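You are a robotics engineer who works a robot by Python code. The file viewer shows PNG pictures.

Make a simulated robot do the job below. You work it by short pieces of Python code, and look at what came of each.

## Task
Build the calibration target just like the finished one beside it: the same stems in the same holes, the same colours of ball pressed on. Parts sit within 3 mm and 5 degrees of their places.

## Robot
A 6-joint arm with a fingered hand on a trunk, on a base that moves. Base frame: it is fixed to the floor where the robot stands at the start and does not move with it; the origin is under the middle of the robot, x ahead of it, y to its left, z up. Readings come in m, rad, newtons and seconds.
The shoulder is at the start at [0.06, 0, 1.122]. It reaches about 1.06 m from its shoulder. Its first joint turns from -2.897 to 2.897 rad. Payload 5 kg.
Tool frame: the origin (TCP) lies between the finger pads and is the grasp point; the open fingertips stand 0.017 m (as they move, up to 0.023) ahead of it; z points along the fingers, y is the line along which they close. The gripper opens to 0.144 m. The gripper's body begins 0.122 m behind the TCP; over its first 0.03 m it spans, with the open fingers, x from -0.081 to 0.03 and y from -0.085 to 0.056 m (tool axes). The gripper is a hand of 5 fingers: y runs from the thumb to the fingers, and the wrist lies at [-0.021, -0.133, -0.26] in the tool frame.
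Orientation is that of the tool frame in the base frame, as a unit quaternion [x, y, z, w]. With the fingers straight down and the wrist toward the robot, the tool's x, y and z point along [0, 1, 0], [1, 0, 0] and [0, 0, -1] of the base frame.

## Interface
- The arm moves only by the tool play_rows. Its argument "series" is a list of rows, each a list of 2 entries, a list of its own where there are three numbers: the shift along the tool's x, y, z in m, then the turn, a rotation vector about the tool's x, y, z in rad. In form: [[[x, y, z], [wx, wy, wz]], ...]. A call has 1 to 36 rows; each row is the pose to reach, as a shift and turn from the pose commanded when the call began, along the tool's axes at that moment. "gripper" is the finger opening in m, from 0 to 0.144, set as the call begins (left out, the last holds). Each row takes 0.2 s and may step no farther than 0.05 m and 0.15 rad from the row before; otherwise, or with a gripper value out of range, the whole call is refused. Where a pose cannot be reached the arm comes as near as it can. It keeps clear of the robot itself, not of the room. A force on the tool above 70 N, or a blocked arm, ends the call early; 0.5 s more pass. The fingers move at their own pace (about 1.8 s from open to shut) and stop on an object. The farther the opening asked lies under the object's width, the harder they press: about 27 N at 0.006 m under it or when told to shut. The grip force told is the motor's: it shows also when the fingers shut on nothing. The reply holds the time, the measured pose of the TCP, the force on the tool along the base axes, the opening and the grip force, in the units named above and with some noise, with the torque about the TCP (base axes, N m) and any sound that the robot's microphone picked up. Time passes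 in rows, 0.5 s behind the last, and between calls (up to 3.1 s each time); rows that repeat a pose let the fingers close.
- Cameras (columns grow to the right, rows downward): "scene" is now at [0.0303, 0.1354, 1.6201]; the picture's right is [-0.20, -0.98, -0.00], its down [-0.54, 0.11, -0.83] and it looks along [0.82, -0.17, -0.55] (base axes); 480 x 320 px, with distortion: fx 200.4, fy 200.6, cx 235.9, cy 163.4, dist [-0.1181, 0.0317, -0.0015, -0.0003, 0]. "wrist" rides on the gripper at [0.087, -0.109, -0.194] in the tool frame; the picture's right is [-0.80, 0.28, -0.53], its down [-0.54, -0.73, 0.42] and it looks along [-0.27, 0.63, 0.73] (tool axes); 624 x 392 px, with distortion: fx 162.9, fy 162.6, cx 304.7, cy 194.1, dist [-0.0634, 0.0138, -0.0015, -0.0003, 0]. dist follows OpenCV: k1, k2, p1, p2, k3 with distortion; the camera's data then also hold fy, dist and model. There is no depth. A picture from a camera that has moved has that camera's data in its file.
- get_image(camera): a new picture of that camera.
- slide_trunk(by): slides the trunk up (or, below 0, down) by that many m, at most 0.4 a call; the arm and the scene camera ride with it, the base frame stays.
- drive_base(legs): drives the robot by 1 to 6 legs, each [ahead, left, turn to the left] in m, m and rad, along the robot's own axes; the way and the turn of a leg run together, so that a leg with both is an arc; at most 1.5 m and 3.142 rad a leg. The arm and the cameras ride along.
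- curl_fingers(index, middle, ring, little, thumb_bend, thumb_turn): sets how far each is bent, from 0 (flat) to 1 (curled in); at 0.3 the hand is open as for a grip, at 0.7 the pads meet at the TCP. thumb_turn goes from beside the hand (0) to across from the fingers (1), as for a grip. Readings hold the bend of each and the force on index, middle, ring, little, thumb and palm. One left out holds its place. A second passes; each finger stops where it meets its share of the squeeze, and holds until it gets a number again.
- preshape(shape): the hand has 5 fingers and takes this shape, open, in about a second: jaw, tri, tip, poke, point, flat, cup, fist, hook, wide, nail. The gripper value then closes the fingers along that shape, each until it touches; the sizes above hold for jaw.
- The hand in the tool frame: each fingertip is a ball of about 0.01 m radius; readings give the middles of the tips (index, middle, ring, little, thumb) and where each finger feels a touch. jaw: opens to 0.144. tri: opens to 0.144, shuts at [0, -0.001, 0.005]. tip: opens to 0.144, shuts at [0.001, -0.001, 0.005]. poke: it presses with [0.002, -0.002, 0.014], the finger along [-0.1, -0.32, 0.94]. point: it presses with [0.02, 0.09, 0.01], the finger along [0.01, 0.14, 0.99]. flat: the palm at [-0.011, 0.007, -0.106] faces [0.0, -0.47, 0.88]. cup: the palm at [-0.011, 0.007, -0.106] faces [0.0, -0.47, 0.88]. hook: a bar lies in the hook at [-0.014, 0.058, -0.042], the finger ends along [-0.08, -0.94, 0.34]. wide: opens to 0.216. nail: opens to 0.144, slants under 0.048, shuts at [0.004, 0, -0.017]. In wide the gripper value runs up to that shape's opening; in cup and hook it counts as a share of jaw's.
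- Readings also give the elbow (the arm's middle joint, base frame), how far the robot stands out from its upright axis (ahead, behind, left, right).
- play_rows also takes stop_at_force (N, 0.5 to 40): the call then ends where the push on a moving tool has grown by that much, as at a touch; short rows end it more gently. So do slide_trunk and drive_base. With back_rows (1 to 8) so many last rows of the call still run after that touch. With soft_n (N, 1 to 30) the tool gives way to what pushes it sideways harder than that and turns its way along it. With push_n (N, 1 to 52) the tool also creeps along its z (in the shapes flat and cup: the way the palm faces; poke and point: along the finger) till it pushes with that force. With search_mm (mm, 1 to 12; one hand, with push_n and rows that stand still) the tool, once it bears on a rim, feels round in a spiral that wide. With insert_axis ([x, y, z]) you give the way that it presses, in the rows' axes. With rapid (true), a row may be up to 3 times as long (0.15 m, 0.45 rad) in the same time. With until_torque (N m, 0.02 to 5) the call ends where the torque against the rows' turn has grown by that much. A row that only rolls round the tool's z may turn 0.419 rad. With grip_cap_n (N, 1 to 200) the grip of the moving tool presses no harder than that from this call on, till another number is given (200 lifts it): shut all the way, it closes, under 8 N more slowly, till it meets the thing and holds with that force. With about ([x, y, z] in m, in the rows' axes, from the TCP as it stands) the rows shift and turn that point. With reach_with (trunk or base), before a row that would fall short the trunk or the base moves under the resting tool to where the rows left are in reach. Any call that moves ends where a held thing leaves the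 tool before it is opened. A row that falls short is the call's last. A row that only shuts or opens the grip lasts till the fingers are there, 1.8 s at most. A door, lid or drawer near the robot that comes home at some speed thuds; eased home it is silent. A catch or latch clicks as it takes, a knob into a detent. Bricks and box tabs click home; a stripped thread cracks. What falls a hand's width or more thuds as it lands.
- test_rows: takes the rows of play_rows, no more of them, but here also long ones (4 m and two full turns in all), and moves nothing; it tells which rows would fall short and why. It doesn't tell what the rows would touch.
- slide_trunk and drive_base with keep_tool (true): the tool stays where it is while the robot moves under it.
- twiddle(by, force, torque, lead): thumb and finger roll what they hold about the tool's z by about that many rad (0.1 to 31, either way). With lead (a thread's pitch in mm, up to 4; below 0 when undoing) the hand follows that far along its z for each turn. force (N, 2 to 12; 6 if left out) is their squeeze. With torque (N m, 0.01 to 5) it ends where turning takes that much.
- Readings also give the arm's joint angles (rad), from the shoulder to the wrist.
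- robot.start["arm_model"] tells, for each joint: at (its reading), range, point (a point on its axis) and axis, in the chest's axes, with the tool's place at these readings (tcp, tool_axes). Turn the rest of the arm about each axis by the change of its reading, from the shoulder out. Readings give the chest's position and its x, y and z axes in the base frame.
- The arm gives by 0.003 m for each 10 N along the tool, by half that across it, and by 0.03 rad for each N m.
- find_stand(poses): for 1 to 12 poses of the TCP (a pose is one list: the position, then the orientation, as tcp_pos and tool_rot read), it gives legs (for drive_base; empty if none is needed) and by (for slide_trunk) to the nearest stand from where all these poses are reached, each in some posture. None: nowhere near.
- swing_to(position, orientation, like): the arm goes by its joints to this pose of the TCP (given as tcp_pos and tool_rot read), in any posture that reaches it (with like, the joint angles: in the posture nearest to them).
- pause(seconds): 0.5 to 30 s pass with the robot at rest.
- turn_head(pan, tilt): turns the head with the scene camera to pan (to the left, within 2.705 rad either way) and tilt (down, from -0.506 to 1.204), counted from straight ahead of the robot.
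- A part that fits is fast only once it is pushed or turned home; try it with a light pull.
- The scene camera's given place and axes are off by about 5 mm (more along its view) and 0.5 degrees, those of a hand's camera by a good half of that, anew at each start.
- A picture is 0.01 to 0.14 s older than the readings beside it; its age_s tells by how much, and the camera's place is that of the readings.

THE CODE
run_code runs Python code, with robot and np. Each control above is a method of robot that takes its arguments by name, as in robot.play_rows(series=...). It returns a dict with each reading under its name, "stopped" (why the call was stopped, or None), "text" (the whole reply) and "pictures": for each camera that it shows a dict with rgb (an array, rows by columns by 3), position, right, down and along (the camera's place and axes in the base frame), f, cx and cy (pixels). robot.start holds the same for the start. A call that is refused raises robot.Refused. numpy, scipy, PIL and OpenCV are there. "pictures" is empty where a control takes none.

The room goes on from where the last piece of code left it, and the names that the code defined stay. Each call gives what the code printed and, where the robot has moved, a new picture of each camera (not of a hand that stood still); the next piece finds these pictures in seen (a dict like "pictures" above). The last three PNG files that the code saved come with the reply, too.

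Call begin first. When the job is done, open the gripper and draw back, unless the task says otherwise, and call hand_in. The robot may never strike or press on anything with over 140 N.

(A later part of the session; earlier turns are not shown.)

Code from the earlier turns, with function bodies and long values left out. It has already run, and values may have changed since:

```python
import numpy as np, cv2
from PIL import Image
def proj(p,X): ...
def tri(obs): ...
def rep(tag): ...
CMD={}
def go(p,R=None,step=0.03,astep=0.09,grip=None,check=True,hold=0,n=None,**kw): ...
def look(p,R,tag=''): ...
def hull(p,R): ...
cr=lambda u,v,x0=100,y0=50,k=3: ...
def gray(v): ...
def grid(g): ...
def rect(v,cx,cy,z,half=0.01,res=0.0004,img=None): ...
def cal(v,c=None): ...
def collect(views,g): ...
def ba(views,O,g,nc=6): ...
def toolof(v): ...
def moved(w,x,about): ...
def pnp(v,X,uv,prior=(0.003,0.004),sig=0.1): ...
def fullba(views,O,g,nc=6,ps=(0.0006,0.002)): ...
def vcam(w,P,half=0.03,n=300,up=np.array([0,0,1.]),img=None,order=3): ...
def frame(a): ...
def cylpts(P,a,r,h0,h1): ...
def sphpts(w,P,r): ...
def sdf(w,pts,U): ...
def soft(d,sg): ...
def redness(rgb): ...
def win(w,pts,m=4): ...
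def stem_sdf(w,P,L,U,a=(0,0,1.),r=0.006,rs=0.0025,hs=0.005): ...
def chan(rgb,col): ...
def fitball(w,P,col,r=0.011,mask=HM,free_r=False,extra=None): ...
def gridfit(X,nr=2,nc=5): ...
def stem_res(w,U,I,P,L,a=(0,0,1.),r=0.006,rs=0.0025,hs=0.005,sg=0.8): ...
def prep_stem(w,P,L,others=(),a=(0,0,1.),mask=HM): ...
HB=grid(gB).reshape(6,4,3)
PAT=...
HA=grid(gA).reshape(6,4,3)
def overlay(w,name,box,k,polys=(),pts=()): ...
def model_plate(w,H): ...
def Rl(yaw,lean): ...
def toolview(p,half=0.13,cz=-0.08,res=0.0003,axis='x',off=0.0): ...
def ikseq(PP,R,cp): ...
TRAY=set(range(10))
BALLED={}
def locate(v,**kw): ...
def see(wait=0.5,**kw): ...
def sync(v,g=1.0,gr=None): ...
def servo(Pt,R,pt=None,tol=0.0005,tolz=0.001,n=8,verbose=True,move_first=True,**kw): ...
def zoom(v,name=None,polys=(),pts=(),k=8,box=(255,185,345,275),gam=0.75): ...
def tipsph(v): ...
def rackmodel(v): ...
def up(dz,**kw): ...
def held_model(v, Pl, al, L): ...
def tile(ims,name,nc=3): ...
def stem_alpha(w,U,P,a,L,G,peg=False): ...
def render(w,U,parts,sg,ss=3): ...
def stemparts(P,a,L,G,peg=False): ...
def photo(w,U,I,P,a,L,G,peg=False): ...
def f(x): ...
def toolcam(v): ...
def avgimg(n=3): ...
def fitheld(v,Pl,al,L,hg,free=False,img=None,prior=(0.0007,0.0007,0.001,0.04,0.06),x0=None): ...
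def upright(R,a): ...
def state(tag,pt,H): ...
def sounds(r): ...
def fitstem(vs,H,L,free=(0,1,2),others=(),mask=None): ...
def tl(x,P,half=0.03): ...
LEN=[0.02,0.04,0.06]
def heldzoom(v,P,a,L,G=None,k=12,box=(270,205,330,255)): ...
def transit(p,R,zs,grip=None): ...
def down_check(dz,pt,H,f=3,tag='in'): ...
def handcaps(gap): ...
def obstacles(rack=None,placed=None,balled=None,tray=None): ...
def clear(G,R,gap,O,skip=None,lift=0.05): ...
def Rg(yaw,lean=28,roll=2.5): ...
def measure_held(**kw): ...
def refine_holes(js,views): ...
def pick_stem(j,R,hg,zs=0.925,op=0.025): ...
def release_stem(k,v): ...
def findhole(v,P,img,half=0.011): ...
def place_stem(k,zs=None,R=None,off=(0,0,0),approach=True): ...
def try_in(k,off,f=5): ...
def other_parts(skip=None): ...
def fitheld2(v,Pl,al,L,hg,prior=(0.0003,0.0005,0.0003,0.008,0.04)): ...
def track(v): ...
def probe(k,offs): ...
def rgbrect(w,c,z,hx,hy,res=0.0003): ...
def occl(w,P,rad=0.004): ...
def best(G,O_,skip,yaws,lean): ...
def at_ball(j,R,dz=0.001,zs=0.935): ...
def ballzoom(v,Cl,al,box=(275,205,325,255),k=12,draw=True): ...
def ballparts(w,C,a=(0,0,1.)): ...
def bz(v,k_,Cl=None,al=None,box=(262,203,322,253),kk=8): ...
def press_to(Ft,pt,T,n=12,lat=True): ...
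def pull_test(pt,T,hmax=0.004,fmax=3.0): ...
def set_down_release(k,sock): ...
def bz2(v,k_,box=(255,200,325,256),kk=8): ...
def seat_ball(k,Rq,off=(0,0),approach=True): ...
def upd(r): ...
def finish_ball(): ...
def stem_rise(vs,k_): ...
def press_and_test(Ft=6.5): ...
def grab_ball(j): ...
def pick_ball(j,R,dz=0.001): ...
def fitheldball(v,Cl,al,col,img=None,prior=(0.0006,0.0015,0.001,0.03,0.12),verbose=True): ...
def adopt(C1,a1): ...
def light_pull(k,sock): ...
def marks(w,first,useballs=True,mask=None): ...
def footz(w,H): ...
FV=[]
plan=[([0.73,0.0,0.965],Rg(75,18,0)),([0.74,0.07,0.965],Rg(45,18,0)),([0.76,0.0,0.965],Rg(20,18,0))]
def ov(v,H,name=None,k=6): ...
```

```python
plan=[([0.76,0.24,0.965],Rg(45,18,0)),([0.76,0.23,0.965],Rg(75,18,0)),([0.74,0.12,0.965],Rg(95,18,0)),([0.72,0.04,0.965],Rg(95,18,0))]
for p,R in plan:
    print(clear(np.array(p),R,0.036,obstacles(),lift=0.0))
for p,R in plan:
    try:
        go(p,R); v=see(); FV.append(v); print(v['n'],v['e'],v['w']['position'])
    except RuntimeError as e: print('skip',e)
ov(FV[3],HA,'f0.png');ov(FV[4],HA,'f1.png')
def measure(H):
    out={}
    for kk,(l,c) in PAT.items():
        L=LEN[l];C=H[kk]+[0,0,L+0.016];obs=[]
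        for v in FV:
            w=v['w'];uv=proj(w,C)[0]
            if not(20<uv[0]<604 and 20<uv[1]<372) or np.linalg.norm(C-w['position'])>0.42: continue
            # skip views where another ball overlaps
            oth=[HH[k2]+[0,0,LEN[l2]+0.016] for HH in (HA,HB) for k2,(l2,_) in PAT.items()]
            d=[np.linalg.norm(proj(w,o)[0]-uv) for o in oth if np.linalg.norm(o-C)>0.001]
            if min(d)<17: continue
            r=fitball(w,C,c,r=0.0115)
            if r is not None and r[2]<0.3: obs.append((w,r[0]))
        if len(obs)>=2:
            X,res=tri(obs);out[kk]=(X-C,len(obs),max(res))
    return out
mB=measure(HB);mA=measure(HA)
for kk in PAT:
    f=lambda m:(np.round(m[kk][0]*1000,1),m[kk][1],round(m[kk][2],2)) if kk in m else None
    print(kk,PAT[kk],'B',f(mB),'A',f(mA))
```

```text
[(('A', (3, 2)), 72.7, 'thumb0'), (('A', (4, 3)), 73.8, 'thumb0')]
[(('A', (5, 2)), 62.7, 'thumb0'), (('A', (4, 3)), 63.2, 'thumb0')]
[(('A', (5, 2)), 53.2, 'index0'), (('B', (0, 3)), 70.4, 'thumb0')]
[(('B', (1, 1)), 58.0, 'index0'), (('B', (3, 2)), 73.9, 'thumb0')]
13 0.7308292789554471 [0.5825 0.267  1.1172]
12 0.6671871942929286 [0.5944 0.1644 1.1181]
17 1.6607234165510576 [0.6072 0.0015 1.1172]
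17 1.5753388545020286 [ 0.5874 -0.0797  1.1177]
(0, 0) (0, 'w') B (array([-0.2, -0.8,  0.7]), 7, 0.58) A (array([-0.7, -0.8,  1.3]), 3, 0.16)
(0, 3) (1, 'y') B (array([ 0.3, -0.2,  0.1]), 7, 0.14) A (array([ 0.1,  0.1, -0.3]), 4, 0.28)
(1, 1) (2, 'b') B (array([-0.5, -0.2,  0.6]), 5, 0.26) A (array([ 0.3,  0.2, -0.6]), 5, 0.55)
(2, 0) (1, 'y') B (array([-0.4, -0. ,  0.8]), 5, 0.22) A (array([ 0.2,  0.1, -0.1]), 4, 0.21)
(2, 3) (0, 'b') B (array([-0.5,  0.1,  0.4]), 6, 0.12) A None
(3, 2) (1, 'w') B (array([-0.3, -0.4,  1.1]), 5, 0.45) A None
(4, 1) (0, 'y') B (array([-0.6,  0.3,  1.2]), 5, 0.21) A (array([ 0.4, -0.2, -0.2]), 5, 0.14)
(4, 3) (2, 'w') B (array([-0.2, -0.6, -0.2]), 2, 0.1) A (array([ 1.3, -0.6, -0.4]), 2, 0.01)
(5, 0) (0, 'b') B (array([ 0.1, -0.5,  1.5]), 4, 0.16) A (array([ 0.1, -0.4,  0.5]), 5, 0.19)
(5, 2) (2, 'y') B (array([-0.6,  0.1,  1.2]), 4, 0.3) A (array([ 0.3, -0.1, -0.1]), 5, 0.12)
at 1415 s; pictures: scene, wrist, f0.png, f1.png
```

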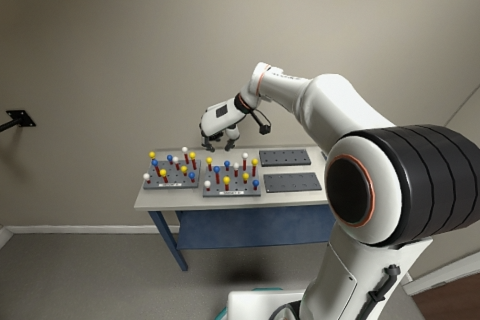

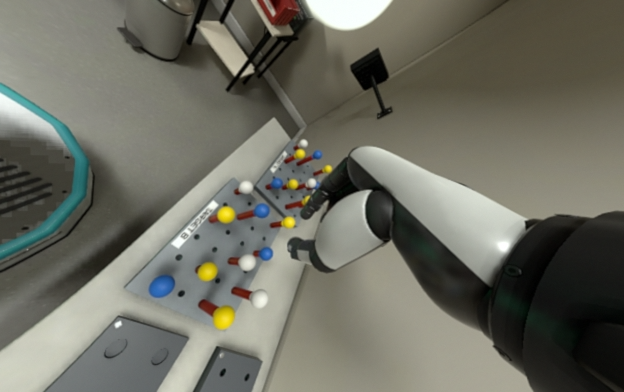

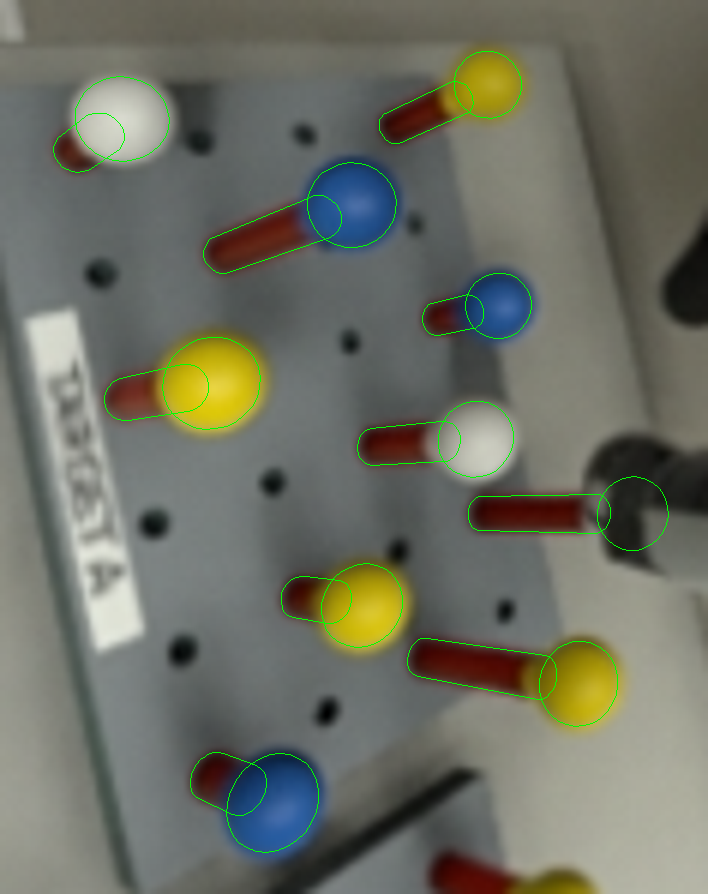

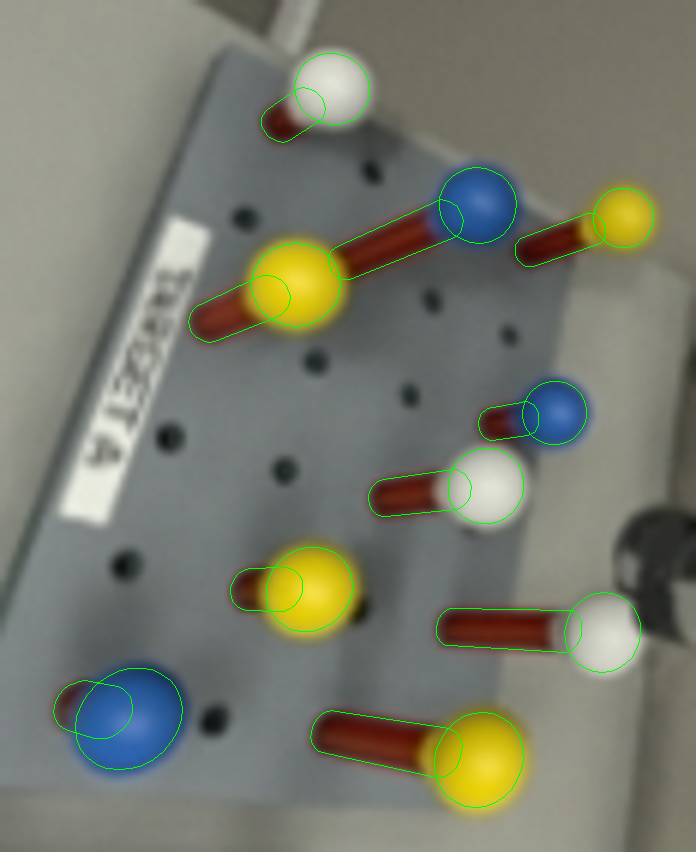

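```python
go(np.r_[CMD['p'][:2],1.05],step=0.02)
go([0.60,-0.25,1.08],Rg(70,15,0))
r=go(CMD['p'],CMD['R'],grip=0.12,hold=8,check=False)
print(r['text'])
s=robot.get_image(camera='scene')['pictures']['scene']
Image.fromarray(s['rgb']).crop((120,125,400,225)).resize((1400,500),Image.BICUBIC).save('s.png')
Image.fromarray(robot.start['pictures']['scene']['rgb']).resize((960,640),Image.BICUBIC).save('s0.png')
```

```text
t: 1423.2
tcp_pos: [0.5995, -0.2496, 1.0796]
tool_rot: [0.174, 0.976, -0.023, 0.127]
contact_force: [-0.9, -0.3, 0.1]
mean force: [0.17, -0.12, 0.08]
ft_torque: [0.0, 0.0, -0.02]
finger_gap: 0.1197
gripper_force: 0.1
shape: tip
bend: [0.36, 0.93, 0.95, 0.96, 0.37, 0.98]
finger forces: [0.0, 0.1, 0.0, 0.0, 0.1, 0.0]
fingertips: [[-0.0002, 0.0694, 0.0059], [-0.0116, -0.0055, -0.067], [-0.0341, -0.0108, -0.0776], [-0.0516, -0.0119, -0.0886], [-0.0006, -0.0705, 0.0042]]
joint angles: [0.513, -0.215, 0.0, 1.759, 0.119, 1.796, -2.407]
elbow: [0.1568, -0.1544, 1.2849]
joints allow a turn about the tool's z of: [0.524, -0.524]
trunk travel left (down, up): [-0.342, 0.248]
robot x, y, heading: [0.1248, -0.1717, -0.004]
stands out: [0.541, 0.319, 0.319, 0.319]
chest position: [0.1267, -0.1727, 0.933]
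chest axes: [[1.0, -0.0072, -0.0003], [0.0072, 1.0, -0.0002], [0.0003, 0.0002, 1.0]]
head pan, tilt: [0.0, 0.75]
at 1423 s; pictures: scene, wrist, s.png, s0.png
```

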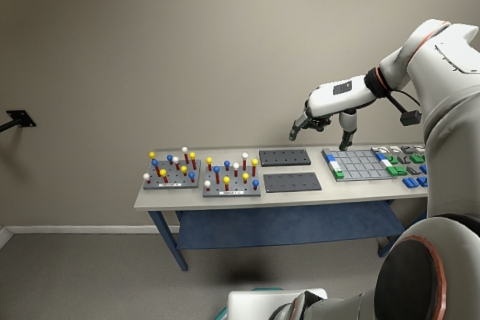

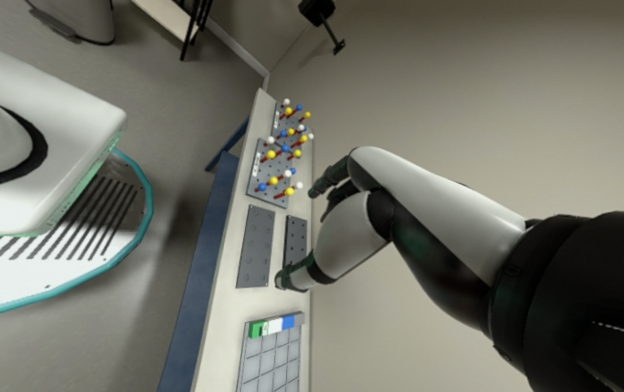

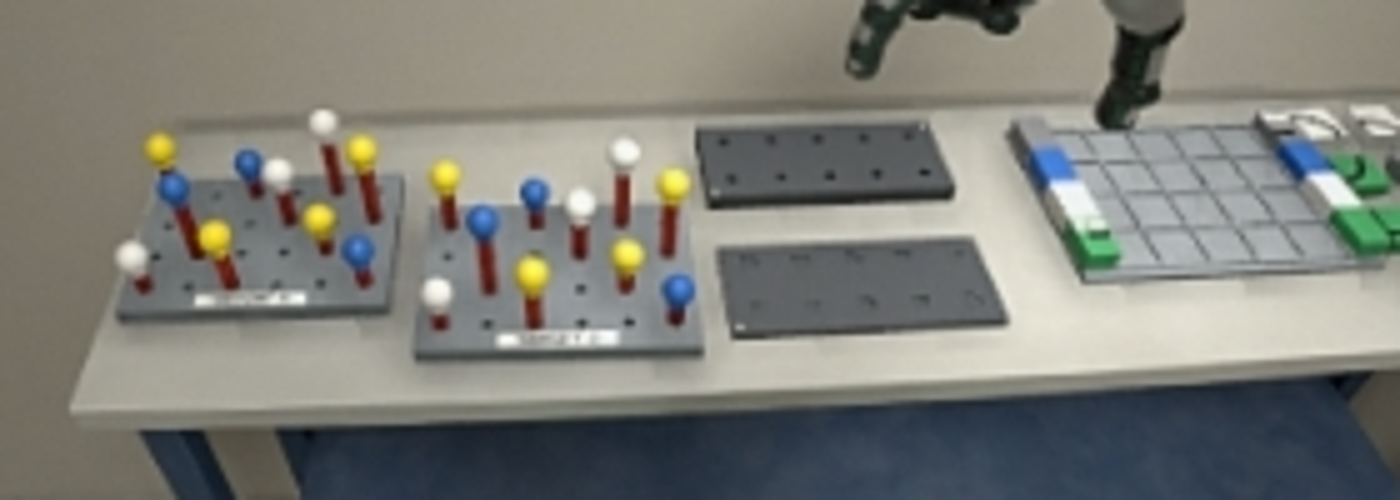

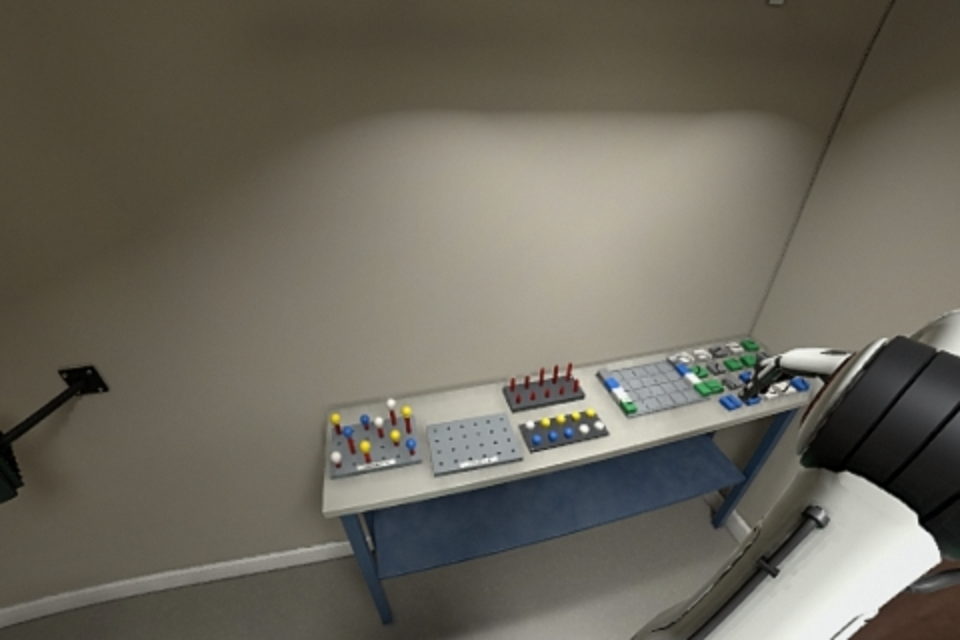

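Request:
hand_in()

```text
Handed in.
```

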